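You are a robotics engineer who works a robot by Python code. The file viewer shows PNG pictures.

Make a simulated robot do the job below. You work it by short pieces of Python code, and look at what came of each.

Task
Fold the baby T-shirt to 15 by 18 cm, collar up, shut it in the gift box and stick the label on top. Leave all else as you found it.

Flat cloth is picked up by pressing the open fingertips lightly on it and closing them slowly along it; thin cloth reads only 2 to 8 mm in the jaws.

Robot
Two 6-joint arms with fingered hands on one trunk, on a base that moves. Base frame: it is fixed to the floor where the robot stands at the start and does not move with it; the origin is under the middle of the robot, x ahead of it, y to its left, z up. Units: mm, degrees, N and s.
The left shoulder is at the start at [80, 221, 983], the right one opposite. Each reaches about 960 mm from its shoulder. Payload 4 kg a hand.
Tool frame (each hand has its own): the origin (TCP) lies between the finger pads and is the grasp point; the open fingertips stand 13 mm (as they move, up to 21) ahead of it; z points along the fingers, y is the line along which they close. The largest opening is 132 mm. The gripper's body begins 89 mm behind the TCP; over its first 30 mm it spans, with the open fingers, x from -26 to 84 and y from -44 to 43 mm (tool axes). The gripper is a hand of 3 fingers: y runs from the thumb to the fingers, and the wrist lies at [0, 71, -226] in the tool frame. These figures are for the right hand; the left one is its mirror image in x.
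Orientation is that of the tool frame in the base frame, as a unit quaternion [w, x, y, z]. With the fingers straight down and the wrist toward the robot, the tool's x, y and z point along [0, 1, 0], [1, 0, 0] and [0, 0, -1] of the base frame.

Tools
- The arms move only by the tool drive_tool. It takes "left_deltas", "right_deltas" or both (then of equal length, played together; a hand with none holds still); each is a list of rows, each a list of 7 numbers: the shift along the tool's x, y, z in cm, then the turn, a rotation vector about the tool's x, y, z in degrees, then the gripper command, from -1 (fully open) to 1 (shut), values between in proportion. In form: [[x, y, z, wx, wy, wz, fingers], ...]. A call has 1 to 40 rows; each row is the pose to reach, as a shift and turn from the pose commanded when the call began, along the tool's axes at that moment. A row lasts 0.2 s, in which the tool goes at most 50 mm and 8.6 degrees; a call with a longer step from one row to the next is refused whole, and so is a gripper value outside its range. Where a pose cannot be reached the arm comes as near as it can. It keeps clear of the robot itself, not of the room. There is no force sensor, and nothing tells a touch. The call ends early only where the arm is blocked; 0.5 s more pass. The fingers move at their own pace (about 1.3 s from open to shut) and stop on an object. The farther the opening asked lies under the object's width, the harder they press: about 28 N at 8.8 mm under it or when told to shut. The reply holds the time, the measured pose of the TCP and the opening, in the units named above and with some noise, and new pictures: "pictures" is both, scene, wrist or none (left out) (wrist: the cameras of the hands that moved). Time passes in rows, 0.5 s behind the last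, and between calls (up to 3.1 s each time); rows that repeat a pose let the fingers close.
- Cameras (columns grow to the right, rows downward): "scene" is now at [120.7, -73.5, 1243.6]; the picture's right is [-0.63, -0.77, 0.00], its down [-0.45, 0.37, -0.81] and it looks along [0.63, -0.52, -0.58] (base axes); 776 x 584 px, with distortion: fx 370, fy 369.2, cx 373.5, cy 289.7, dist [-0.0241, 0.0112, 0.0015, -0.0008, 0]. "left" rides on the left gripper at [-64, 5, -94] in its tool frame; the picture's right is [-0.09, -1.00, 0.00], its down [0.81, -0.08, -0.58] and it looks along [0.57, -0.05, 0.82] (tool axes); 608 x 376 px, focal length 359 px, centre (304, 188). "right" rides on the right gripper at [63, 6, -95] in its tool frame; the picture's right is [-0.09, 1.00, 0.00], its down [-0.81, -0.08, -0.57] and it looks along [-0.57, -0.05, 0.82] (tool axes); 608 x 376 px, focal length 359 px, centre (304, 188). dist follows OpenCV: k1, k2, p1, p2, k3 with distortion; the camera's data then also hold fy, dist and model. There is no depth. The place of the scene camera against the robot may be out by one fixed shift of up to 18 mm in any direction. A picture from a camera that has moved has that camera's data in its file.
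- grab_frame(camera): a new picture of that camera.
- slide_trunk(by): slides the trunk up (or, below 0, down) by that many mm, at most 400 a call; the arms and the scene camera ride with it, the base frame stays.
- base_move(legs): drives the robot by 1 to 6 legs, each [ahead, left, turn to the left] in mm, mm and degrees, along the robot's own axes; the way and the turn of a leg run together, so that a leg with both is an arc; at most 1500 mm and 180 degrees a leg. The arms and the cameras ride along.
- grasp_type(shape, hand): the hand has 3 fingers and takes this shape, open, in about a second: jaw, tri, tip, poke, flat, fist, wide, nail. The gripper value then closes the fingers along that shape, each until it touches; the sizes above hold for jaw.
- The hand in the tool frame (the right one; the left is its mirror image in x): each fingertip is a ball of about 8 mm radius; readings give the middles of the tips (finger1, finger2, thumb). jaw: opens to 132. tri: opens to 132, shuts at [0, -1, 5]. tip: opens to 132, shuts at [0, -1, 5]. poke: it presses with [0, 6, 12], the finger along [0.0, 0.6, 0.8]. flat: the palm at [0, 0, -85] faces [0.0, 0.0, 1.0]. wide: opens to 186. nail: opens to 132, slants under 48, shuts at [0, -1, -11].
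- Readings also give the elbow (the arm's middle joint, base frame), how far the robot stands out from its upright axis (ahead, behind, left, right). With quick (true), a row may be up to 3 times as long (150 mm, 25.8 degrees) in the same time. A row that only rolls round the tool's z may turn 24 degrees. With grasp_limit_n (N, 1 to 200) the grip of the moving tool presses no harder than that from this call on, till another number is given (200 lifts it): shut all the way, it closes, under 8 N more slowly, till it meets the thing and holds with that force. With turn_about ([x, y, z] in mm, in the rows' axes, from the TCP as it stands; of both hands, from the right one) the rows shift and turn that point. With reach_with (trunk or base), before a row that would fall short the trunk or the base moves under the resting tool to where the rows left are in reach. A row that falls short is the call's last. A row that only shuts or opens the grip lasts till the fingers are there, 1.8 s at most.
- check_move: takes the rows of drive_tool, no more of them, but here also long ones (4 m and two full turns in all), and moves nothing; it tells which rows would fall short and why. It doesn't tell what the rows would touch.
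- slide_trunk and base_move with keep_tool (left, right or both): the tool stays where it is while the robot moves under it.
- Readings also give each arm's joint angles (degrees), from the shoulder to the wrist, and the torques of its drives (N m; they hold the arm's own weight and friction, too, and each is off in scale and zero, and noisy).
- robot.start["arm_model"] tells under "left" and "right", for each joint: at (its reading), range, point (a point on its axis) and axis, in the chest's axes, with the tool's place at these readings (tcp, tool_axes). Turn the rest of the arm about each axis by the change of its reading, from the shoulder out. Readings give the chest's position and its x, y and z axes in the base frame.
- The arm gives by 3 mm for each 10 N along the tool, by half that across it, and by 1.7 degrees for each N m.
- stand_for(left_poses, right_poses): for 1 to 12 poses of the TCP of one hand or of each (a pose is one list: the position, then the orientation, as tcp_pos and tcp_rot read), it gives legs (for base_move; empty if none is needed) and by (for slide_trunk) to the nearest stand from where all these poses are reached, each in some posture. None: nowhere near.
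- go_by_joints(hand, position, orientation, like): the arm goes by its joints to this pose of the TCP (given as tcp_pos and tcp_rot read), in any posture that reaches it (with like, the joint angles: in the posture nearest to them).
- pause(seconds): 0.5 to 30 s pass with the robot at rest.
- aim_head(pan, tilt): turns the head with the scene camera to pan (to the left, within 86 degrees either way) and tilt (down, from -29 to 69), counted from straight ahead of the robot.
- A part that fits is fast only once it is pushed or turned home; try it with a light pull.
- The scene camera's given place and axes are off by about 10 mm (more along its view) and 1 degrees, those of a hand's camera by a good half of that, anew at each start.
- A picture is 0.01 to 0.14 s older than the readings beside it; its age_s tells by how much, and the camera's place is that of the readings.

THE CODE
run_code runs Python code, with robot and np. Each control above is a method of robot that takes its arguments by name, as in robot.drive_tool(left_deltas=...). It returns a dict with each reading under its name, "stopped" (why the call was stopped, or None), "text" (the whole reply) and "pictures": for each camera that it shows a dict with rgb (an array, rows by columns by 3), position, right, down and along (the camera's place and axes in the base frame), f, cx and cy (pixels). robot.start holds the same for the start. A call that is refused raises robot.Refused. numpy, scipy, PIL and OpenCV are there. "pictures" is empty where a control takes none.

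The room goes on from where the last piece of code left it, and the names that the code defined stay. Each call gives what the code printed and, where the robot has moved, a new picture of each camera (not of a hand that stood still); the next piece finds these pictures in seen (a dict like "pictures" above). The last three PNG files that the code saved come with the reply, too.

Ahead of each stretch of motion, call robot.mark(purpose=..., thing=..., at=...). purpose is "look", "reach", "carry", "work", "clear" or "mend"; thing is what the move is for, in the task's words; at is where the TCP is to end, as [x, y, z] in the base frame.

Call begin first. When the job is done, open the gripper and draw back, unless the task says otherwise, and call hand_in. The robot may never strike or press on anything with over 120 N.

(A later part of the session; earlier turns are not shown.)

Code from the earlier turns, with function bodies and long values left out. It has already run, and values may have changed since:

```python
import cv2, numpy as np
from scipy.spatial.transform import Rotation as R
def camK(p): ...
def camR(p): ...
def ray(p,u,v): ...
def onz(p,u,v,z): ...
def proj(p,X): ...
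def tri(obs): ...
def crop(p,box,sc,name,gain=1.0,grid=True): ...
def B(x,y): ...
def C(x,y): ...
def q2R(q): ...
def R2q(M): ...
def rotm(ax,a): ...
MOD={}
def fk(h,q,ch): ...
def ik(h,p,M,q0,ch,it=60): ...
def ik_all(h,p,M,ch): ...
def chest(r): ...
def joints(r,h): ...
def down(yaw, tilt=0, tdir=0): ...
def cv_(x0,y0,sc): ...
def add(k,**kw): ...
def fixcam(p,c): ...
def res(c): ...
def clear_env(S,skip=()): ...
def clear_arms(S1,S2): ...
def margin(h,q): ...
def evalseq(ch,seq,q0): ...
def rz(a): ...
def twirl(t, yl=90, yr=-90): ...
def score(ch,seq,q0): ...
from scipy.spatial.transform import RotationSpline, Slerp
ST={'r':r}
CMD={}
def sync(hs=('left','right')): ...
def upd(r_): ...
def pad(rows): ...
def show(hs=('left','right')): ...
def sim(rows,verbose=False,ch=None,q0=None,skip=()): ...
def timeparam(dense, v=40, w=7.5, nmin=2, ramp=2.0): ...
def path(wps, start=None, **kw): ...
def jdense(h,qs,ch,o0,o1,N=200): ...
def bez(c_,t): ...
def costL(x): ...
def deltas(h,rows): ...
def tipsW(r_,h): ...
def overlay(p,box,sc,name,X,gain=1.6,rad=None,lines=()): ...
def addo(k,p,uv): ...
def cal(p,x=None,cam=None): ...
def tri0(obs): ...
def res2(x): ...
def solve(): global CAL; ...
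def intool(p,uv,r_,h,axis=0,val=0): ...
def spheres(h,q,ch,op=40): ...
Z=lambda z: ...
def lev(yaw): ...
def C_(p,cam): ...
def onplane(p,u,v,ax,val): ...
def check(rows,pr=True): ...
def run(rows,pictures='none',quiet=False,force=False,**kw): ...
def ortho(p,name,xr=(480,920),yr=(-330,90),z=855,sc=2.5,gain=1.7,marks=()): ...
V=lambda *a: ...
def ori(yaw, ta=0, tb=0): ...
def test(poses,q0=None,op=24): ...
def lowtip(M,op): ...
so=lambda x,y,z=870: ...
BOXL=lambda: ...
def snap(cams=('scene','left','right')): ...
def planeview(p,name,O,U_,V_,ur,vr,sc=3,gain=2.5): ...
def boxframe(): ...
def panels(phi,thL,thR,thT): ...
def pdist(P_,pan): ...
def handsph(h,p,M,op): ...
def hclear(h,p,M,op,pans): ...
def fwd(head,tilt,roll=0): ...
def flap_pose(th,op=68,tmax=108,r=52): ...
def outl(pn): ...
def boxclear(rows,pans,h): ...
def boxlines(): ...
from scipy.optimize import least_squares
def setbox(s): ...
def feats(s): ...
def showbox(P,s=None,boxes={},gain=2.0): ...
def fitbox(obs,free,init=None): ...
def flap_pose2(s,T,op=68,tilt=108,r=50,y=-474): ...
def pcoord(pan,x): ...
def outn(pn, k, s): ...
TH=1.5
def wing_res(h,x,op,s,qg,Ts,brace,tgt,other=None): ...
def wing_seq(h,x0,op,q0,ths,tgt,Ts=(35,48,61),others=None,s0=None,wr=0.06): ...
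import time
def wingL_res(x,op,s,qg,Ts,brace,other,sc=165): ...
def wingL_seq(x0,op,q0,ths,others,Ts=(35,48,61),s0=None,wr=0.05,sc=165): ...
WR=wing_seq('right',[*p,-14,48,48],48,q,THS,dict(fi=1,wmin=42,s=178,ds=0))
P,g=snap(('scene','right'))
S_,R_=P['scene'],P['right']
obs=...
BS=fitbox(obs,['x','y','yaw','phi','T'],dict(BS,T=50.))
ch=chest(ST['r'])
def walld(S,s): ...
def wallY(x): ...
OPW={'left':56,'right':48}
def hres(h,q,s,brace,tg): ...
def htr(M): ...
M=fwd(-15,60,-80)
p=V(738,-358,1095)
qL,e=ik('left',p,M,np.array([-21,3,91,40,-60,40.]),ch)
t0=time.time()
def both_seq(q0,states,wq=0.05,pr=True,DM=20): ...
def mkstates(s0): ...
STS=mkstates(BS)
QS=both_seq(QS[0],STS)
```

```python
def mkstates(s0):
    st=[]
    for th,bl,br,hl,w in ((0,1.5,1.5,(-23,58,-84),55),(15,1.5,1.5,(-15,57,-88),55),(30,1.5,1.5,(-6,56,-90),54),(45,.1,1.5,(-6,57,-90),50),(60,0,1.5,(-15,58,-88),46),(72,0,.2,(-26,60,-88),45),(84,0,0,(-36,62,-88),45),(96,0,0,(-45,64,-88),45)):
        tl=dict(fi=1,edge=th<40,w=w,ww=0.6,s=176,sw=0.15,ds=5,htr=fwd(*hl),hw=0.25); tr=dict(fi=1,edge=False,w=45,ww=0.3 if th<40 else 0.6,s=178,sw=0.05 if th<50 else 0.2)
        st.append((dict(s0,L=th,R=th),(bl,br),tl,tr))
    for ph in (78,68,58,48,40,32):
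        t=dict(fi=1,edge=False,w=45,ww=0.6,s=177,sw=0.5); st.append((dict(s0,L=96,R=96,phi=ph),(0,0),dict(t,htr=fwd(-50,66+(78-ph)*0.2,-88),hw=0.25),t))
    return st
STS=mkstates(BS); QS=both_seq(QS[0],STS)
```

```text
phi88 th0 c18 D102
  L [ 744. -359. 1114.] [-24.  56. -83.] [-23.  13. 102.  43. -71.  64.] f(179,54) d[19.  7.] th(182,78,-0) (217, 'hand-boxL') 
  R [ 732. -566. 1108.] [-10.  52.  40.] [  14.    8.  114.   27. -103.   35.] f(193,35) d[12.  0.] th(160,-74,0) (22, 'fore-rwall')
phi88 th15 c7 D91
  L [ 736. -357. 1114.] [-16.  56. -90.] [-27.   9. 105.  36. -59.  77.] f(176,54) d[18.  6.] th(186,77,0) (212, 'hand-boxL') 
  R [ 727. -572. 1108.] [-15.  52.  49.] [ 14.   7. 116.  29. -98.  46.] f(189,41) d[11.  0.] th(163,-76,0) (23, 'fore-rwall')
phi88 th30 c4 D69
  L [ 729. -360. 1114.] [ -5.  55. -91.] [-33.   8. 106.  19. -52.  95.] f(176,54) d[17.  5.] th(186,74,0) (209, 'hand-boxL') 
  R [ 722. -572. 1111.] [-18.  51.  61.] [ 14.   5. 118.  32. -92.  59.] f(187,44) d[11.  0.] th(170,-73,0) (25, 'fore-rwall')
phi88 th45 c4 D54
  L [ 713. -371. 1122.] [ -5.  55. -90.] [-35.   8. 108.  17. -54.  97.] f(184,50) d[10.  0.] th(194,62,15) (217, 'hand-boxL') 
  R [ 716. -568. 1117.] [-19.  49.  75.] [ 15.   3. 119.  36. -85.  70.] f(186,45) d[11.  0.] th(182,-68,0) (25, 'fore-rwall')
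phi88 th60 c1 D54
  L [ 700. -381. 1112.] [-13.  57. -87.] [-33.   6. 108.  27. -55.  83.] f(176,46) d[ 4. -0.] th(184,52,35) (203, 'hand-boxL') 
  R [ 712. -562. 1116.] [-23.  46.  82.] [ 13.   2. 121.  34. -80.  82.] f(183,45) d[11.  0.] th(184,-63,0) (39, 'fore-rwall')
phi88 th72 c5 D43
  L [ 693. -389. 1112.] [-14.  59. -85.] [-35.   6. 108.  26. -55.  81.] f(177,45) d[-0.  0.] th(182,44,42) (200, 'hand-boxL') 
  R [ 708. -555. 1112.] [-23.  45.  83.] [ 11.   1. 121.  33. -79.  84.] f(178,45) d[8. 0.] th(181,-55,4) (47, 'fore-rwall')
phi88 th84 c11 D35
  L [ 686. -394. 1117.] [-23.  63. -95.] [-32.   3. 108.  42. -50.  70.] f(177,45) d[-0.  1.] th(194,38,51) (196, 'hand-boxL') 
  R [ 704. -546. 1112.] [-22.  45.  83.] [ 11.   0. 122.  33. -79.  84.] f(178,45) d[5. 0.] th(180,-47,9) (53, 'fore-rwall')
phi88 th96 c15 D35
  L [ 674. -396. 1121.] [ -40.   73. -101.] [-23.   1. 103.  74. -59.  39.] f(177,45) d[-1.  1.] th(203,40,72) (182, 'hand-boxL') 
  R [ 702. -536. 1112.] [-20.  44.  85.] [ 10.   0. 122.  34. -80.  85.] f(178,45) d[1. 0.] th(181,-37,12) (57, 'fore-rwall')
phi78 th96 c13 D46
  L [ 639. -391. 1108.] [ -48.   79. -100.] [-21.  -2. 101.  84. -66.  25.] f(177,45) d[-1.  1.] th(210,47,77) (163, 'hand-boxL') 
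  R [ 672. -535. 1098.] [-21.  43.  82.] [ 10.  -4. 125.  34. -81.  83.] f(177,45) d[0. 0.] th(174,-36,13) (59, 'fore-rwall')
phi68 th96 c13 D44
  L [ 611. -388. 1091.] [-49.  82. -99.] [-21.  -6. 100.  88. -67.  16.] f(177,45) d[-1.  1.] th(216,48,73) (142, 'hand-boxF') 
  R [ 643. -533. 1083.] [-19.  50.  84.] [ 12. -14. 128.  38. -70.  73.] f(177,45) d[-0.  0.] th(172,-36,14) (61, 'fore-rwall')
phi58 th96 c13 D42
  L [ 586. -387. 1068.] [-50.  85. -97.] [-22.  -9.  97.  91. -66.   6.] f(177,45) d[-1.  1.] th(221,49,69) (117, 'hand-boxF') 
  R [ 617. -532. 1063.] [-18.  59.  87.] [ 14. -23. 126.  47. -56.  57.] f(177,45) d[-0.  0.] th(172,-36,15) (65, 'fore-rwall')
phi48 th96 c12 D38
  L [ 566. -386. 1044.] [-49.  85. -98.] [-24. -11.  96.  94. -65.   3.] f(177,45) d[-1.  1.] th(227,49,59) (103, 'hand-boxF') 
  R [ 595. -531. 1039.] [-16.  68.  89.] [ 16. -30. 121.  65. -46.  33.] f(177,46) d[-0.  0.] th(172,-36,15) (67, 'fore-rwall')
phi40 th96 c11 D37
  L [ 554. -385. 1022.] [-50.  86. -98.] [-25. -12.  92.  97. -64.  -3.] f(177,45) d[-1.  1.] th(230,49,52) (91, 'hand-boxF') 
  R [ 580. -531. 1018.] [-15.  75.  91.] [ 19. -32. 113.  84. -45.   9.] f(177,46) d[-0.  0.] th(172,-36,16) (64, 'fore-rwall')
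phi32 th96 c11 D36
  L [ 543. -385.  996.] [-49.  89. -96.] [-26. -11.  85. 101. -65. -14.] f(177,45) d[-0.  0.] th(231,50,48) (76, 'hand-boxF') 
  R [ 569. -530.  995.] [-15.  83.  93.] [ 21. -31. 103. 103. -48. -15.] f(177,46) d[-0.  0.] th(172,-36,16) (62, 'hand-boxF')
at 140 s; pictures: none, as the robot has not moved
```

```python
OFF={'left':V(0,-1.7,0),'right':V(-0.3,-2,-0.5)}
def poses_of(QS):
    return {h:[(fk(h,q[sl],ch)[0]+OFF[h],fk(h,q[sl],ch)[1],OPW[h]) for q in QS] for h,sl in(('left',slice(0,6)),('right',slice(6,12)))}
WP=poses_of(QS); (pl,Ml,_),(pr_,Mr,_)=WP['left'][0],WP['right'][0]
def slerpM(A,B,t): return Slerp([0,1],R.from_matrix([A,B]))(t).as_matrix()
ML0=CMD['left'][1]
wps={'right':[(V(690,-520,1153),fwd(-3,79,12),62),(V(698,-560,1152),fwd(-9,61,32),52),(pr_+V(-6,0,30),Mr,48),(pr_+V(-1.5,0,14),Mr,48),(pr_,Mr,48)],
     'left':[(V(662,-215,1106),slerpM(ML0,Ml,.4),58),(V(695,-288,1114),slerpM(ML0,Ml,.85),56),(pl+V(-8,34,0),Ml,56),(pl+V(-1.5,15,0),Ml,56),(pl,Ml,56)]}
rows=path(wps,v=22,w=7.5,ramp=2.5); sim(rows,skip=('back',)); pn=setbox(BS)
for h in rows: boxclear(rows,pn,h)
for i in range(len(rows['left'])):
    print(i,rows['right'][i][0].round(),{k:v for k,v in hclear('right',*rows['right'][i],pn).items() if k in('lid','wR','flap','wall')},rows['left'][i][0].round(),hclear('left',*rows['left'][i],pn)['wL'])
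print(check(rows))
```

```text
n 15 {'err': (np.float64(0.0), 14, 'right'), 'arms': ((102, 'finger-finger'), 14), 'left': ((175, 'finger-boxL'), 11), 'left_m': (11.2, 0), 'right': ((20, 'fore-rwall'), 11), 'right_m': (7.1, 11)} {'right': [14.0, 8.0, 114.0, 27.0, -103.0, 35.0], 'left': [-23.0, 13.0, 102.0, 43.0, -71.0, 64.0]}
right {'lid': (0.8, 'thtip', 14), 'wL': (99.7, 'thtip', 0), 'wR': (-2.1, 'f2_0', 14), 'flap': (1.3, 'cam', 14), 'wall': (21, 'wrist', 12)}
left {'lid': (0.4, 'thtip', 14), 'wL': (-0.3, 'f2_1', 14), 'wR': (155.4, 'th_1', 14), 'flap': (24.0, 'th_0', 14), 'wall': (252, 'th_2', 14)}
0 [ 698. -480. 1149.] {'lid': (23.5, 'thtip'), 'wR': (79.5, 'thtip'), 'flap': (8.1, 'f1_0'), 'wall': (127, 'brk')} [ 643. -157. 1098.] (133.5, 'th_1')
1 [ 696. -487. 1150.] {'lid': (27.0, 'thtip'), 'wR': (75.6, 'thtip'), 'flap': (8.4, 'f2_0'), 'wall': (122, 'brk')} [ 645. -166. 1100.] (127.3, 'th_1')
2 [ 693. -499. 1152.] {'lid': (31.9, 'thtip'), 'wR': (69.8, 'thtip'), 'flap': (8.7, 'f2_0'), 'wall': (110, 'wrist')} [ 650. -182. 1102.] (116.6, 'th_1')
3 [ 691. -509. 1153.] {'lid': (35.6, 'thtip'), 'wR': (64.6, 'thtip'), 'flap': (8.6, 'f2_0'), 'wall': (98, 'wrist')} [ 656. -198. 1104.] (106.4, 'th_0')
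4 [ 690. -520. 1153.] {'lid': (38.0, 'thtip'), 'wR': (57.4, 'f2tip'), 'flap': (8.2, 'f2tip'), 'wall': (84, 'wrist')} [ 662. -215. 1106.] (94.8, 'thtip')
5 [ 691. -531. 1153.] {'lid': (38.8, 'thtip'), 'wR': (50.1, 'f2tip'), 'flap': (6.4, 'f2tip'), 'wall': (74, 'wrist')} [ 668. -232. 1108.] (82.1, 'thtip')
6 [ 692. -542. 1153.] {'lid': (38.2, 'thtip'), 'wR': (45.2, 'f2tip'), 'flap': (7.8, 'f2tip'), 'wall': (63, 'wrist')} [ 676. -250. 1111.] (70.2, 'thtip')
7 [ 694. -552. 1153.] {'lid': (36.6, 'thtip'), 'wR': (42.8, 'f2tip'), 'flap': (14.1, 'f1tip'), 'wall': (51, 'wrist')} [ 683. -268. 1113.] (60.3, 'thtip')
8 [ 697. -559. 1152.] {'lid': (34.2, 'thtip'), 'wR': (39.5, 'thtip'), 'flap': (16.5, 'f1tip'), 'wall': (40, 'wrist')} [ 692. -284. 1114.] (52.5, 'thtip')
9 [ 703. -563. 1151.] {'lid': (28.5, 'thtip'), 'wR': (33.2, 'thtip'), 'flap': (20.5, 'f1tip'), 'wall': (33, 'wrist')} [ 704. -298. 1114.] (36.2, 'f1tip')
10 [ 714. -566. 1146.] {'lid': (17.4, 'thtip'), 'wR': (22.6, 'thtip'), 'flap': (22.4, 'thtip'), 'wall': (27, 'wrist')} [ 720. -311. 1114.] (22.0, 'f1tip')
11 [ 726. -568. 1139.] {'lid': (6.3, 'thtip'), 'wR': (13.8, 'thtip'), 'flap': (20.0, 'thtip'), 'wall': (22, 'wrist')} [ 735. -325. 1114.] (10.4, 'thtip')
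12 [ 730. -568. 1123.] {'lid': (1.9, 'thtip'), 'wR': (4.7, 'f2tip'), 'flap': (9.6, 'body'), 'wall': (21, 'wrist')} [ 742. -344. 1114.] (2.8, 'thtip')
13 [ 732. -568. 1112.] {'lid': (0.9, 'thtip'), 'wR': (0.2, 'f2tip'), 'flap': (4.8, 'cam'), 'wall': (21, 'wrist')} [ 744. -356. 1114.] (0.5, 'f2_0')
14 [ 732. -568. 1108.] {'lid': (0.8, 'thtip'), 'wR': (-2.1, 'f2_0'), 'flap': (1.3, 'cam'), 'wall': (21, 'wrist')} [ 744. -361. 1114.] (-0.3, 'f2_1')
True
at 140 s; pictures: scene
```

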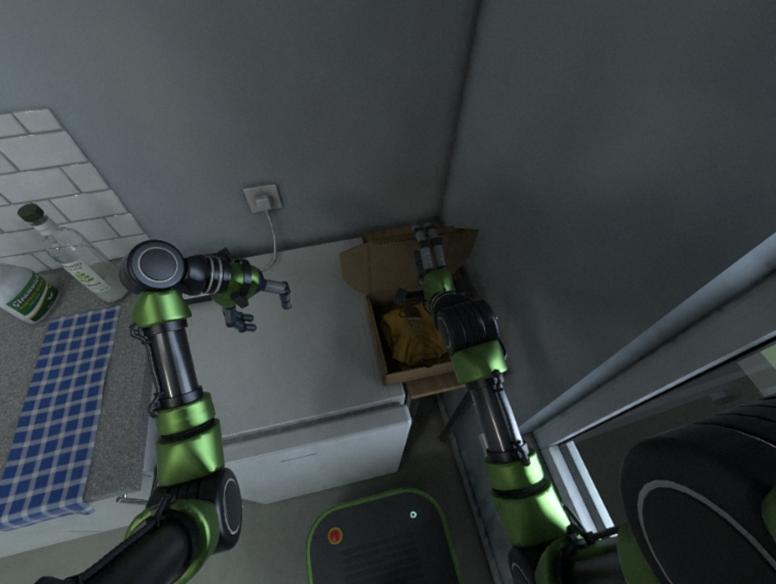

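```python
wps={'right':[(V(690,-520,1154),fwd(-3,79,12),62),(V(698,-560,1153),fwd(-9,61,32),52),(pr_+V(-5,1,31),Mr,48),(pr_+V(-0.5,0.5,17),Mr,48),(pr_+V(0,0.5,5),Mr,48)],
     'left':[(V(662,-215,1106),slerpM(ML0,Ml,.4),58),(V(695,-288,1114),slerpM(ML0,Ml,.85),56),(pl+V(-8,36,0),Ml,56),(pl+V(-1.5,17,0),Ml,56),(pl+V(0,3,0),Ml,56)]}
rows=path(wps,v=18,w=7,ramp=2.5)
robot.mark(purpose='reach',thing='side wings of the gift box lid',at=(pr_+V(0,0.5,5)).round().tolist())
r=run(rows)
P,g=snap()
showbox(P); print(tipsW(ST['r'],'right').round(1),tipsW(ST['r'],'left').round(1))
```

```text
right [ 732.  -566.2 1113.7] off [-0.1  1.6  0.9] ang 0.4 w 47.9 q [  13.4    8.6  115.4   26.2 -104.2   35.9] tq [-0.6, 12.18, 7.64, 0.13, 0.36, -0.03]
left [ 743.5 -355.8 1114.3] off [-0.3  1.8 -0.1] ang 0.2 w 57.1 q [-22.5  12.1 102.6  42.6 -71.3  63.7] tq [0.5, 12.78, 8.09, 0.42, 0.65, -0.13]
t 145.0 chest [117.2, -264.7, 1500.9] stopped None
[[ 754.  -583.4 1136.8]
 [ 740.1 -598.4 1124.4]
 [ 724.6 -543.4 1091.1]] [[ 770.6 -329.  1125.1]
 [ 759.7 -321.4 1105.7]
 [ 729.4 -390.6 1108. ]]
at 145 s; pictures: scene, right, left, s.png, l.png, r.png
```

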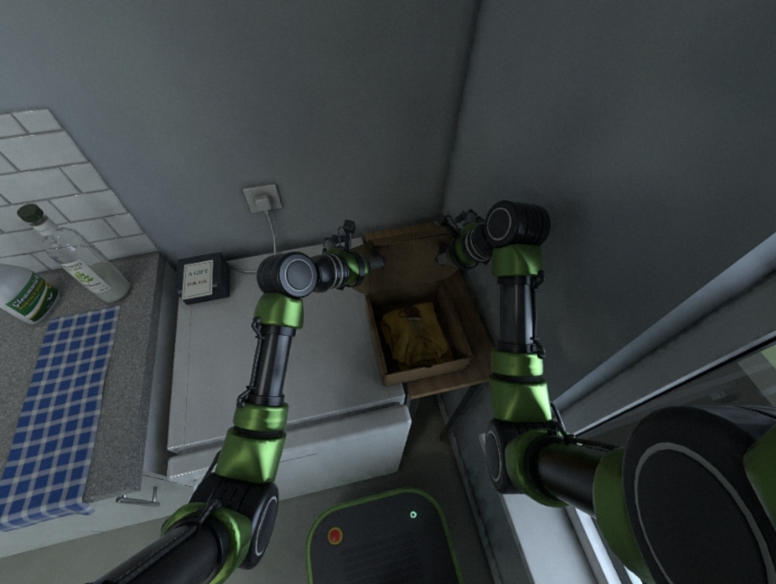

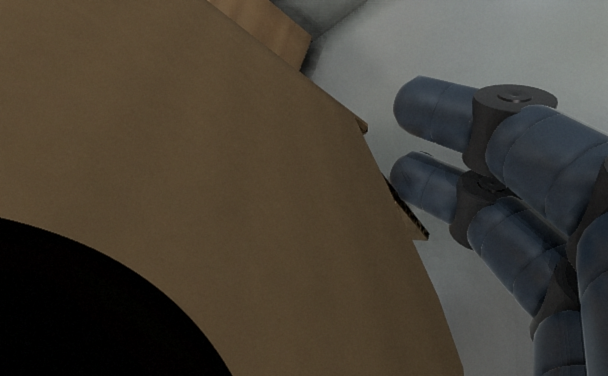

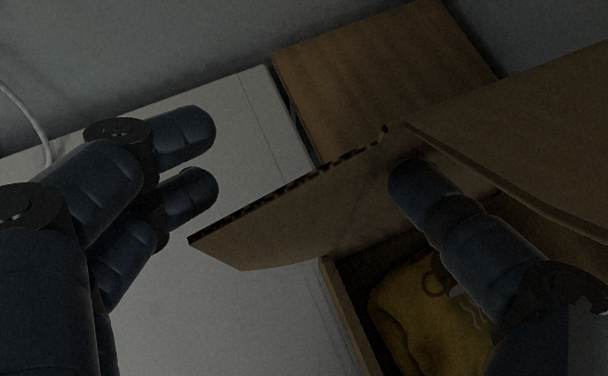

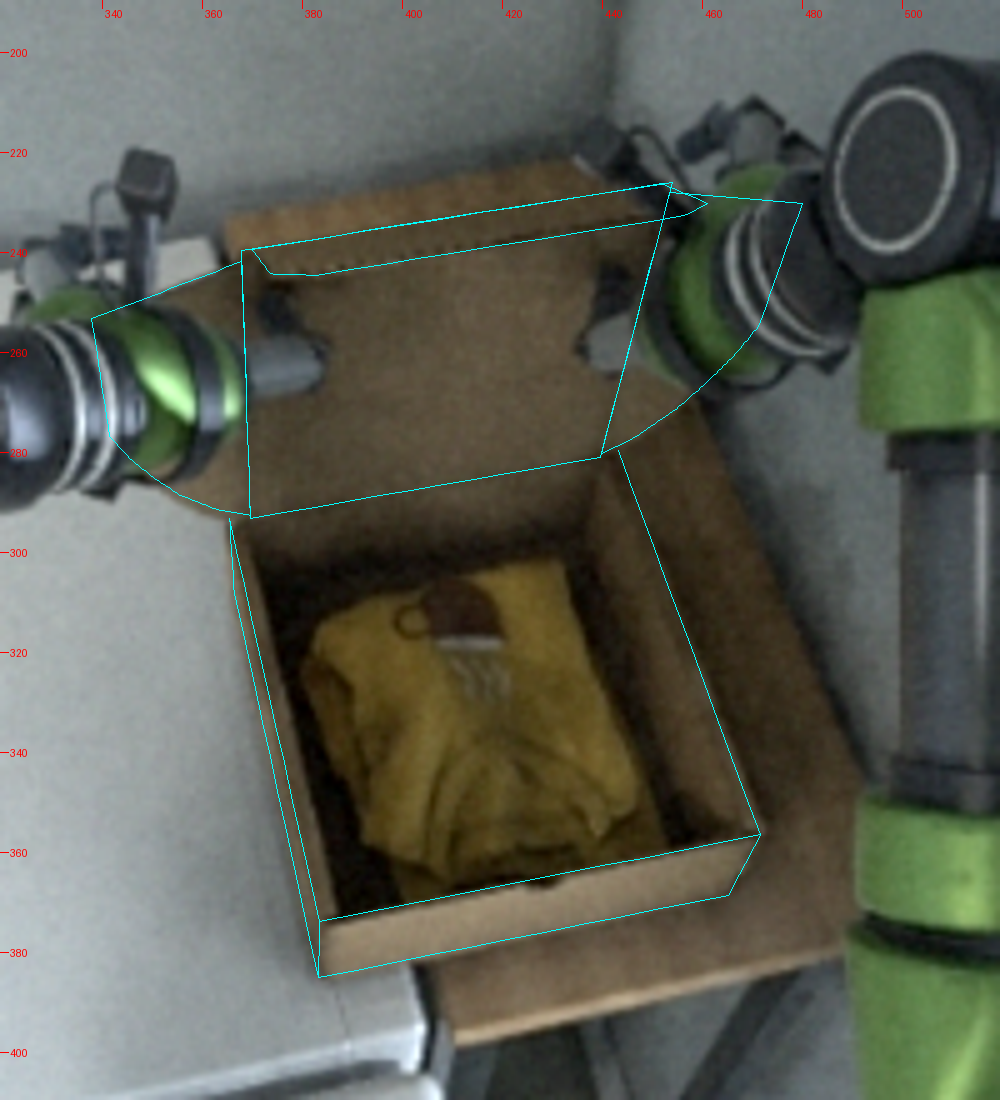

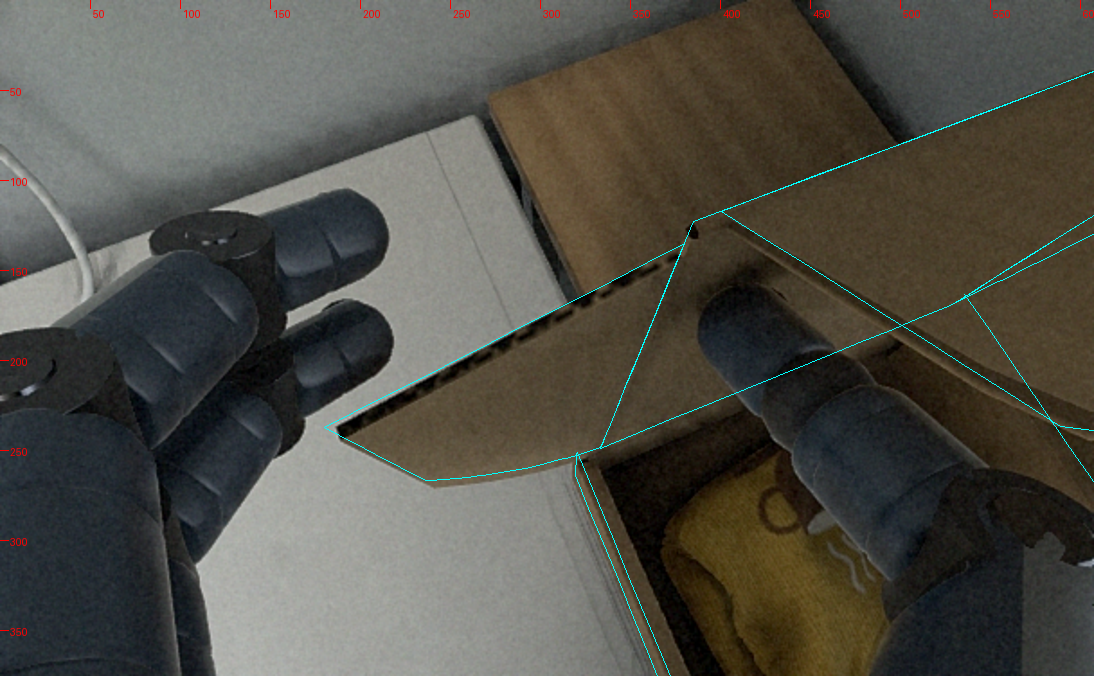

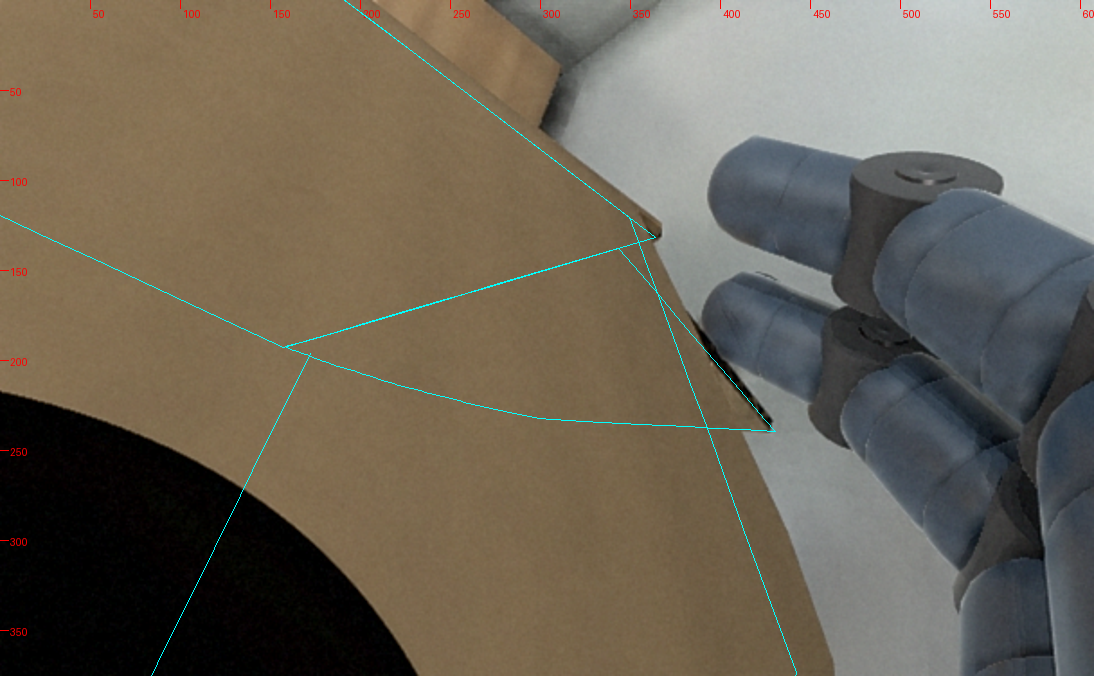

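```python
wps={h:WP[h][0:5] for h in WP}
wps['right'][0]=(wps['right'][0][0]+V(-0.5,0,1),)+tuple(wps['right'][0][1:])
rows=path(wps,v=9,w=5.5,ramp=1.5); sim(rows,skip=('back',))
robot.mark(purpose='work',thing='side wings of the gift box lid',at=WP['right'][4][0].round().tolist())
r=run(rows)
P,g=snap()
showbox(P,dict(BS,L=60,R=60)); print(tipsW(ST['r'],'right').round(1),tipsW(ST['r'],'left').round(1))
```

```text
n 12 {'err': (np.float64(0.0), 11, 'right'), 'arms': ((54, 'finger-finger'), 9), 'left': ((169, 'finger-boxL'), 11), 'left_m': (38.6, 9), 'right': ((20, 'fore-rwall'), 0), 'right_m': (11.4, 0)} {'left': [-33.0, 6.0, 108.0, 27.0, -55.0, 83.0], 'right': [13.0, 2.0, 121.0, 34.0, -81.0, 81.0]}
left [ 699.3 -380.4 1113.8] off [-0.7  2.5  1.5] ang 0.3 w 57.1 q [-33.2   5.8 108.8  27.  -56.2  83.1] tq [-2.01, 10.52, 6.11, 0.88, 0.31, 0.23]
right [ 711.5 -563.3 1116. ] off [-0.4  1.   0.4] ang 0.4 w 46.2 q [ 12.6   2.1 121.   33.7 -81.1  81.5] tq [-2.44, 11.08, 8.57, 0.8, 0.96, 0.02]
t 148.1 chest [116.3, -264.5, 1500.9] stopped None
[[ 714.4 -596.5 1125.1]
 [ 697.4 -596.6 1107. ]
 [ 723.4 -535.6 1109.7]] [[ 719.5 -347.5 1122.6]
 [ 706.3 -343.7 1102.5]
 [ 693.2 -417.1 1110. ]]
at 148 s; pictures: scene, right, left, s.png, l.png, r.png
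```

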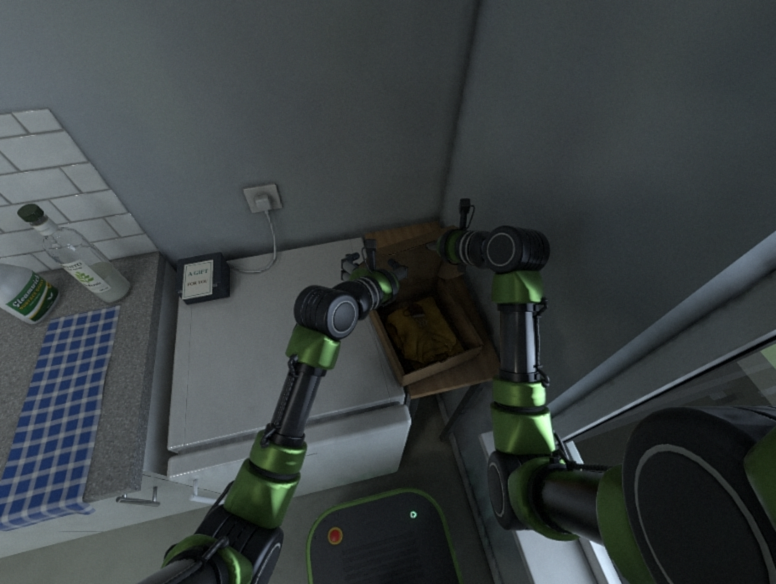

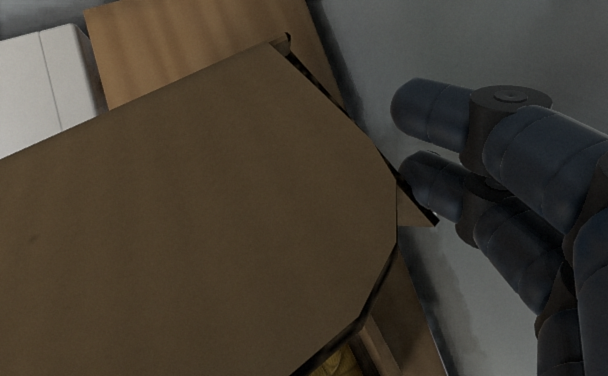

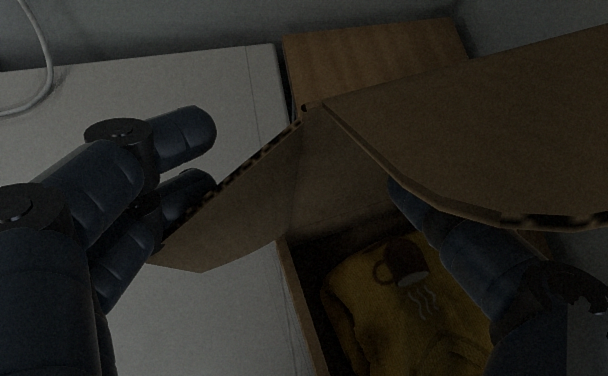

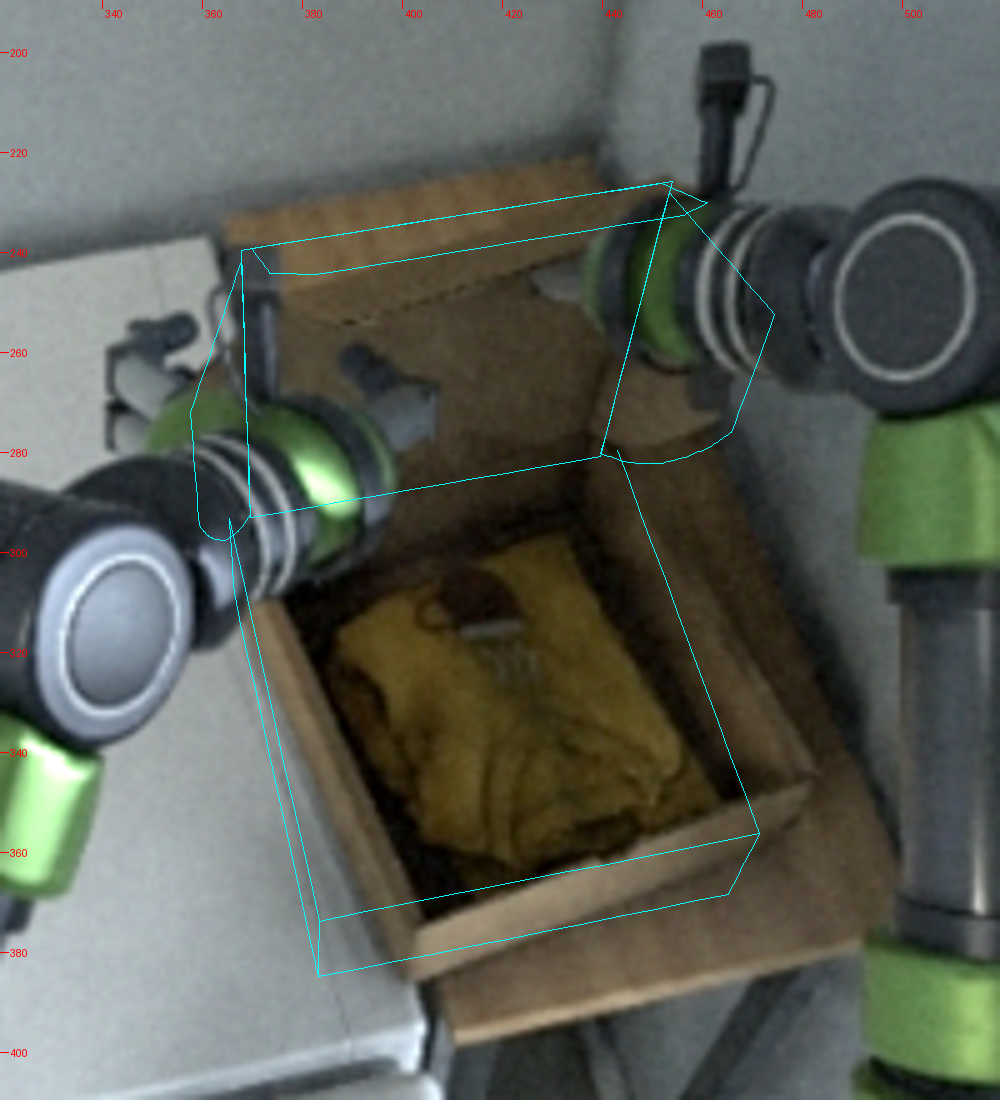

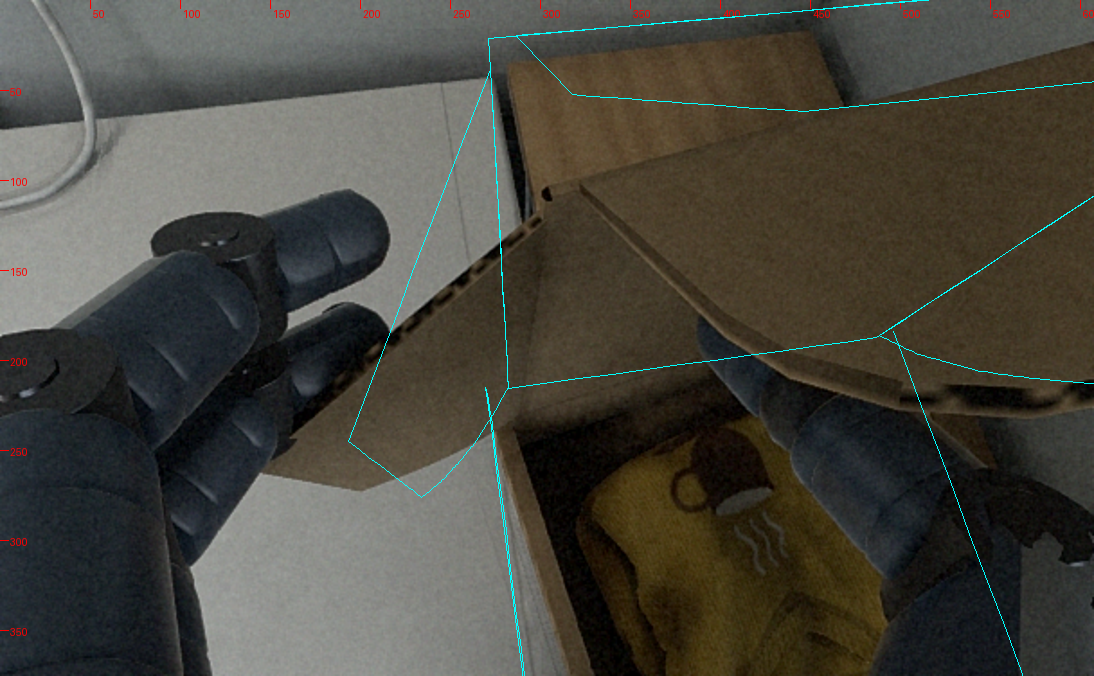

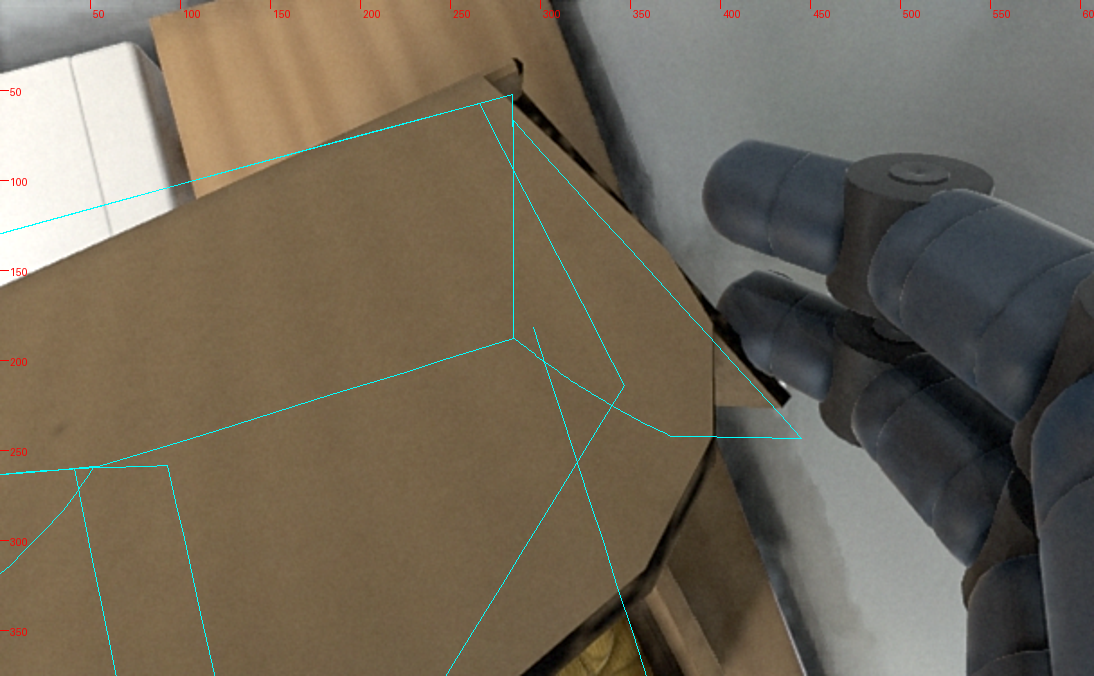

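```python
S_,R_,L_=P['scene'],P['right'],P['left']
obs=[(S_,'flb',(402.3,385.3)),(S_,'frt',(482.3,344.5)),(S_,'flt',(402.8,375.8)),(S_,('flt','blt'),(370.5,311)),
 (L_,'cl',(301,105)),(L_,'Lt',(140,261)),(L_,'Lb',(200,272)),(L_,('cl','cr'),(600,26)),(L_,'blt',(275,238)),(L_,('Tl','Tr'),(560,217)),(L_,('L0','Lt'),(230,173)),
 (R_,'cr',(289,34)),(R_,('cl','cr'),(0,159)),(R_,'Rt',(437,222)),(R_,'Tr',(397,243)),(R_,('Tl','Tr'),(292,374))]
BS1=fitbox(obs,['x','y','yaw','phi','T','L','R'],dict(BS,L=40.,R=60.,yaw=8.)); showbox(P,BS1)
pn=setbox(BS1)
for h in('left','right'):
    r_=ST['r']; p=np.array(r_[h+'_tcp_pos']) if h+'_tcp_pos' in r_ else None
    print(h,hclear(h,CMD[h][0]-OFF[h],CMD[h][1],OPW[h],pn))
    for t in tipsW(r_,h): k='wL' if h=='left' else 'wR'; print('   wing',np.round(pcoord(pn[k],t)),round((t-pn[k][0])@outn(pn,k,BS1),1),'lid',np.round(pcoord(pn['lid'],t)),round((t-pn['lid'][0])@outn(pn,'lid',BS1),1))
```

```text
{'x': 743.7, 'y': -472.2, 'yaw': 8.2, 'phi': 84.6, 'L': 18.3, 'R': 71.4, 'T': 43.1} [-0.8  2.6  2.3 -0.7  0.8  0.3  3.9  2.1 -0.6 -2.  -0.2 -1.7  1.8 -1.   0.2 -2.9 -0.7 -1.4  0.9 -0.5  1.4  0.   0.  -2.6  3.6 -3.2]
left {'lid': (14.0, 'thtip'), 'wL': (-3.0, 'f2_1'), 'wR': (143.6, 'th_1'), 'flap': (28.7, 'thtip'), 'wall': (220, 'th_2')}
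   wing [196.  28.] 22.4 lid [196. 127.] 12.4
   wing [177.  38.] 10.5 lid [177. 133.] -2.0
   wing [187. -22.] -33.2 lid [187.  62.] -24.6
right {'lid': (0.9, 'thtip'), 'wL': (100.3, 'th_2'), 'wR': (-4.5, 'f2tip'), 'flap': (5.0, 'th_2'), 'wall': (41, 'wrist')}
   wing [203.  34.] 15.7 lid [ 203. -119.] -27.6
   wing [186.  51.] 7.6 lid [ 186. -117.] -46.2
   wing [186.   1.] -35.1 lid [186. -60.] -11.7
at 148 s; pictures: s.png, l.png, r.png
```

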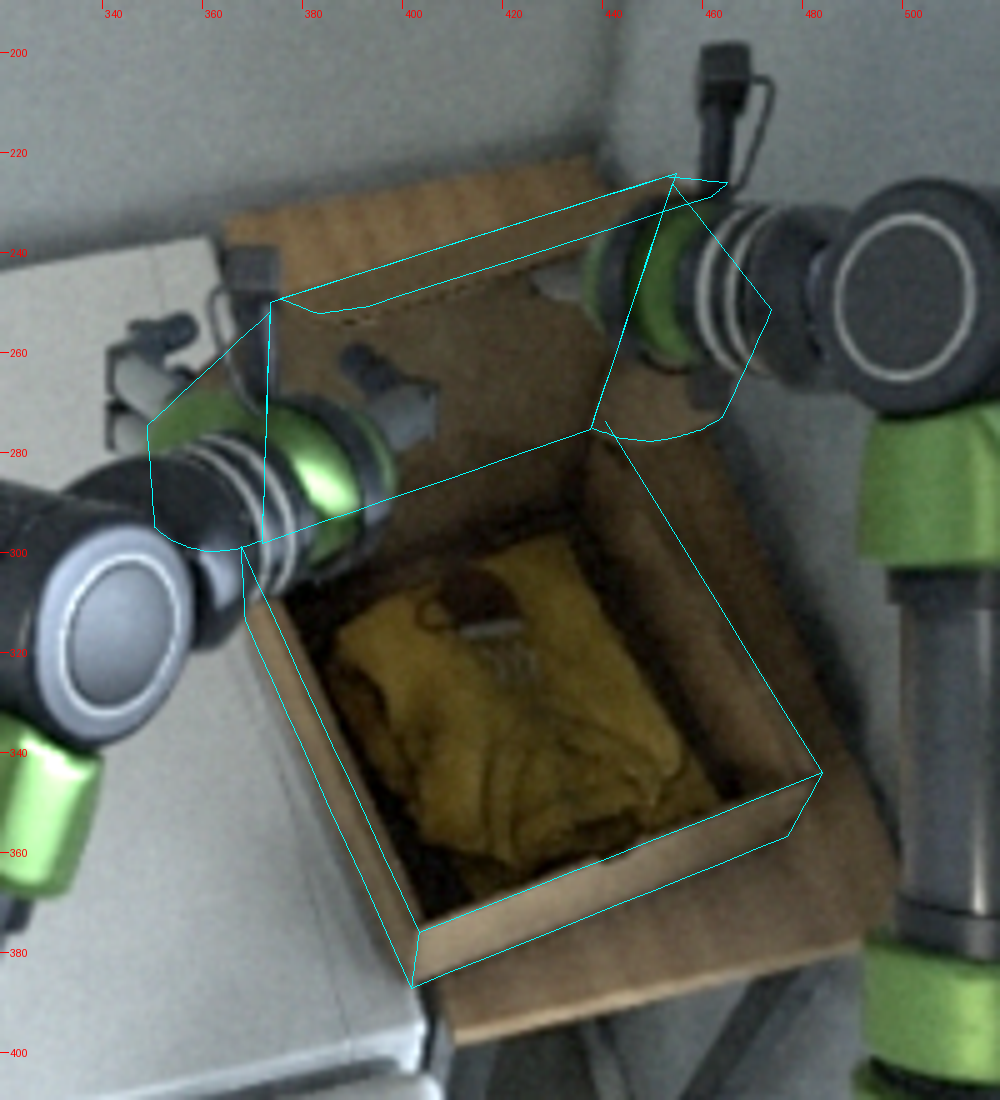

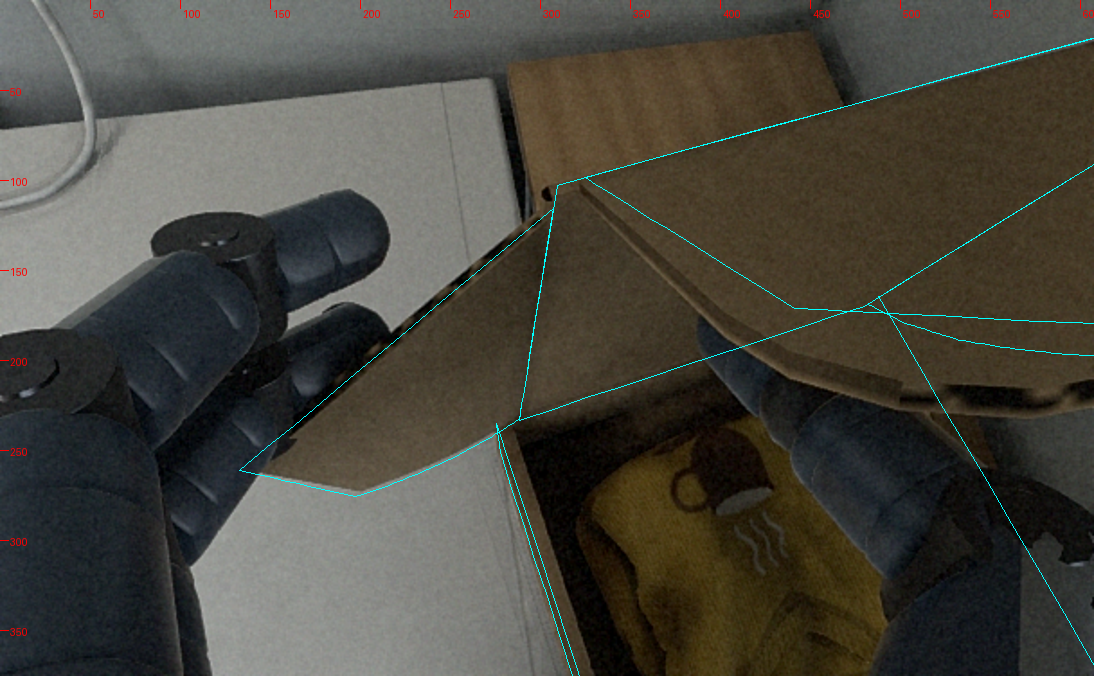

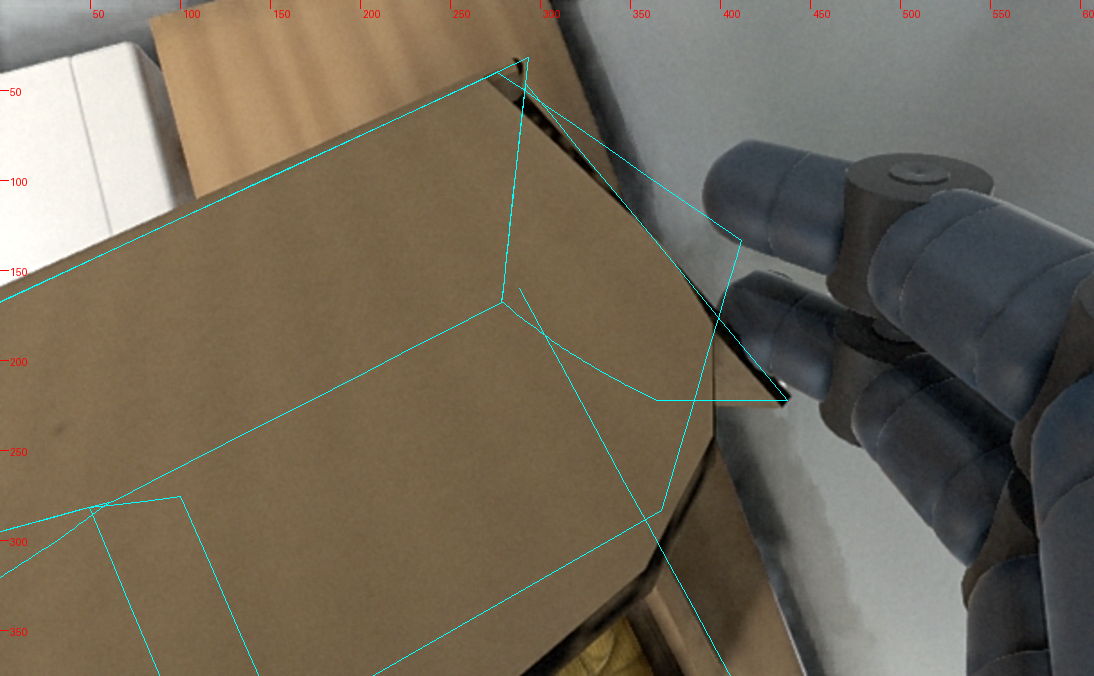

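```python
BS1['T']=50.; ch=chest(ST['r'])
thR=tipsW(ST['r'],'right')[2]
def pivot(s,yaw,**kw):
    # turn the box about the right thumb
    o=V(s['x'],s['y'],0); c=V(thR[0]+9,thR[1],0); o2=c+rz(yaw-s['yaw'])@(o-c); return dict(s,x=o2[0],y=o2[1],yaw=yaw,**kw)
qn={h:ik(h,CMD[h][0]-OFF[h],CMD[h][1],joints(ST['r'],h),ch)[0] for h in('left','right')}
st=[]
MR=CMD['right'][1]
for yaw,L,R_a,w,brR in ((8.2,20,70,42,1.5),(4,38,66,47,1.5),(-1,58,62,50,1.5),(-1.5,72,72,50,1.0),(-2,84,84,50,0.15),(-2,96,96,50,0.0)):
    s=pivot(BS1,yaw,L=float(L),R=float(R_a)); print({k:round(float(v),1) for k,v in s.items()})
    tl=dict(fi=1,edge=L<50,w=w,ww=0.6,s=177,sw=0.3,ds=0); tr=dict(fi=1,edge=False,w=50,ww=0.5,s=184,sw=0.3)
    if L<60: tr.update(htr=MR,hw=0.5)
    st.append((s,(1.5 if L<80 else brR,brR),tl,tr))
QS2=both_seq(np.r_[qn['left'],qn['right']],st,DM=14)
```

```text
{'x': 743.7, 'y': -472.2, 'yaw': 8.2, 'phi': 84.6, 'L': 20.0, 'R': 70.0, 'T': 50.0}
{'x': 748.3, 'y': -473.2, 'yaw': 4.0, 'phi': 84.6, 'L': 38.0, 'R': 66.0, 'T': 50.0}
{'x': 753.7, 'y': -474.8, 'yaw': -1.0, 'phi': 84.6, 'L': 58.0, 'R': 62.0, 'T': 50.0}
{'x': 754.2, 'y': -475.0, 'yaw': -1.5, 'phi': 84.6, 'L': 72.0, 'R': 72.0, 'T': 50.0}
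{'x': 754.7, 'y': -475.2, 'yaw': -2.0, 'phi': 84.6, 'L': 84.0, 'R': 84.0, 'T': 50.0}
{'x': 754.7, 'y': -475.2, 'yaw': -2.0, 'phi': 84.6, 'L': 96.0, 'R': 96.0, 'T': 50.0}
phi85 th20 c1 D52
  L [ 707. -375. 1110.] [ -0.  59. -81.] [-38.   7. 106.   9. -53.  95.] f(177,42) d[18.  8.] th(178,66,0) (197, 'hand-boxL') 
  R [ 714. -568. 1110.] [-23.  48.  80.] [ 13.   1. 120.  33. -79.  79.] f(181,50) d[10.  0.] th(179,-63,0) (37, 'fore-rwall')
phi85 th38 c2 D44
  L [ 710. -373. 1113.] [  5.  55. -89.] [-40.   9. 105.   1. -51. 113.] f(177,47) d[17.  5.] th(185,66,0) (208, 'hand-boxL') 
  R [ 713. -568. 1111.] [-24.  47.  80.] [ 12.   1. 120.  33. -78.  80.] f(182,49) d[11.  0.] th(180,-64,0) (39, 'fore-rwall')
phi85 th58 c5 D26
  L [ 715. -381. 1113.] [ 18.  47. -84.] [-42.  17.  99. -10. -61. 128.] f(182,50) d[12.  0.] th(182,59,0) (201, 'finger-rwall') 
  R [ 712. -568. 1112.] [-25.  47.  81.] [ 12.   1. 121.  31. -78.  82.] f(182,48) d[11.  0.] th(181,-65,0) (40, 'finger-rwall')
phi85 th72 c4 D13
  L [ 713. -389. 1110.] [ 19.  48. -90.] [-44.  17.  98. -15. -58. 136.] f(177,49) d[11.  0.] th(183,52,0) (194, 'finger-rwall') 
  R [ 708. -562. 1115.] [-25.  52.  89.] [ 11.  -4. 122.  33. -66.  83.] f(181,48) d[10.  0.] th(187,-60,1) (47, 'finger-rwall')
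phi85 th84 c4 D13
  L [ 709. -397. 1109.] [ 16.  47. -94.] [-44.  16.  98. -15. -56. 139.] f(175,50) d[9. 0.] th(184,43,5) (187, 'finger-rwall') 
  R [ 697. -554. 1121.] [-12.  57. 103.] [ 17.  -8. 122.  53. -61.  71.] f(182,50) d[9. 0.] th(202,-51,13) (25, 'fore-rwall')
phi85 th96 c5 D13
  L [ 703. -407. 1112.] [   3.   47. -104.] [-42.  13. 102.  -3. -49. 132.] f(173,50) d[5. 0.] th(192,32,14) (184, 'finger-rwall') 
  R [ 688. -547. 1128.] [ -7.  73. 117.] [ 19. -15. 117.  83. -48.  46.] f(182,52) d[11.  0.] th(219,-47,23) (25, 'fore-rwall')
at 148 s; pictures: none, as the robot has not moved
```

```python
st=[]
for yaw,L,R_a,w,bl,br,hl,hr in ((8.2,20,70,42,1.5,1.5,(0,58,-80),(-23,47,81)),(4,38,66,47,1.5,1.5,(8,54,-80),(-24,47,81)),(-1,58,62,50,1.5,1.5,(20,48,-74),(-25,47,81)),(-1.5,73,73,50,1.0,1.0,(24,48,-66),(-28,47,84)),(-2,85,85,50,0.1,0.1,(12,52,-68),(-25,47,86)),(-2,96,96,50,0,0,(-8,56,-76),(-22,46,86))):
    s=pivot(BS1,yaw,L=float(L),R=float(R_a))
    tl=dict(fi=1,edge=L<50,w=w,ww=0.6,s=177,sw=0.3,ds=-10,htr=fwd(*hl),hw=0.12); tr=dict(fi=1,edge=False,w=50,ww=0.5,s=183,sw=0.3,htr=fwd(*hr),hw=0.4)
    st.append((s,(bl,br),tl,tr))
QS2=both_seq(np.r_[qn['left'],qn['right']],st,DM=14)
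```

```text
phi85 th20 c1 D50
  L [ 708. -376. 1109.] [  1.  58. -78.] [-38.   8. 106.   7. -56.  96.] f(177,42) d[18.  7.] th(176,66,0) (198, 'hand-boxL') 
  R [ 714. -568. 1111.] [-23.  48.  80.] [ 13.   1. 120.  34. -78.  78.] f(182,50) d[10.  0.] th(179,-63,0) (38, 'fore-rwall')
phi85 th38 c1 D41
  L [ 711. -374. 1108.] [  9.  55. -81.] [-41.  11. 103.  -4. -55. 112.] f(177,47) d[16.  5.] th(177,66,0) (204, 'hand-boxL') 
  R [ 713. -568. 1112.] [-25.  48.  80.] [ 12.   1. 120.  32. -77.  80.] f(182,50) d[11.  0.] th(180,-65,0) (40, 'finger-rwall')
phi85 th58 c4 D24
  L [ 716. -381. 1112.] [ 20.  47. -82.] [-42.  18.  98. -10. -63. 128.] f(182,50) d[12.  0.] th(180,59,0) (201, 'finger-rwall') 
  R [ 711. -568. 1112.] [-27.  48.  80.] [ 11.   1. 121.  30. -76.  83.] f(183,49) d[11.  0.] th(180,-66,0) (41, 'finger-rwall')
phi85 th73 c8 D13
  L [ 713. -390. 1110.] [ 17.  47. -91.] [-44.  16.  99. -13. -57. 136.] f(175,48) d[11.  0.] th(183,51,1) (194, 'finger-rwall') 
  R [ 709. -561. 1111.] [-27.  48.  85.] [ 10.  -1. 122.  29. -71.  87.] f(180,48) d[10.  0.] th(182,-60,1) (48, 'finger-rwall')
phi85 th85 c18 D7
  L [ 705. -398. 1114.] [   8.   48. -101.] [-43.  13. 102. -10. -51. 136.] f(176,52) d[9. 0.] th(192,42,11) (191, 'finger-rwall') 
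  R [ 704. -552. 1109.] [-25.  46.  89.] [ 10.  -2. 122.  31. -71.  90.] f(177,50) d[8. 0.] th(182,-51,6) (55, 'finger-rwall')
phi85 th96 c16 D12
  L [ 692. -404. 1126.] [ -18.   58. -118.] [-36.   4. 108.  29. -33. 103.] f(179,50) d[6. 0.] th(216,35,31) (203, 'finger-rwall') 
  R [ 701. -541. 1112.] [-23.  45.  87.] [  9.  -1. 123.  32. -76.  88.] f(181,49) d[3. 0.] th(184,-39,11) (61, 'fore-rwall')
at 148 s; pictures: none, as the robot has not moved
```

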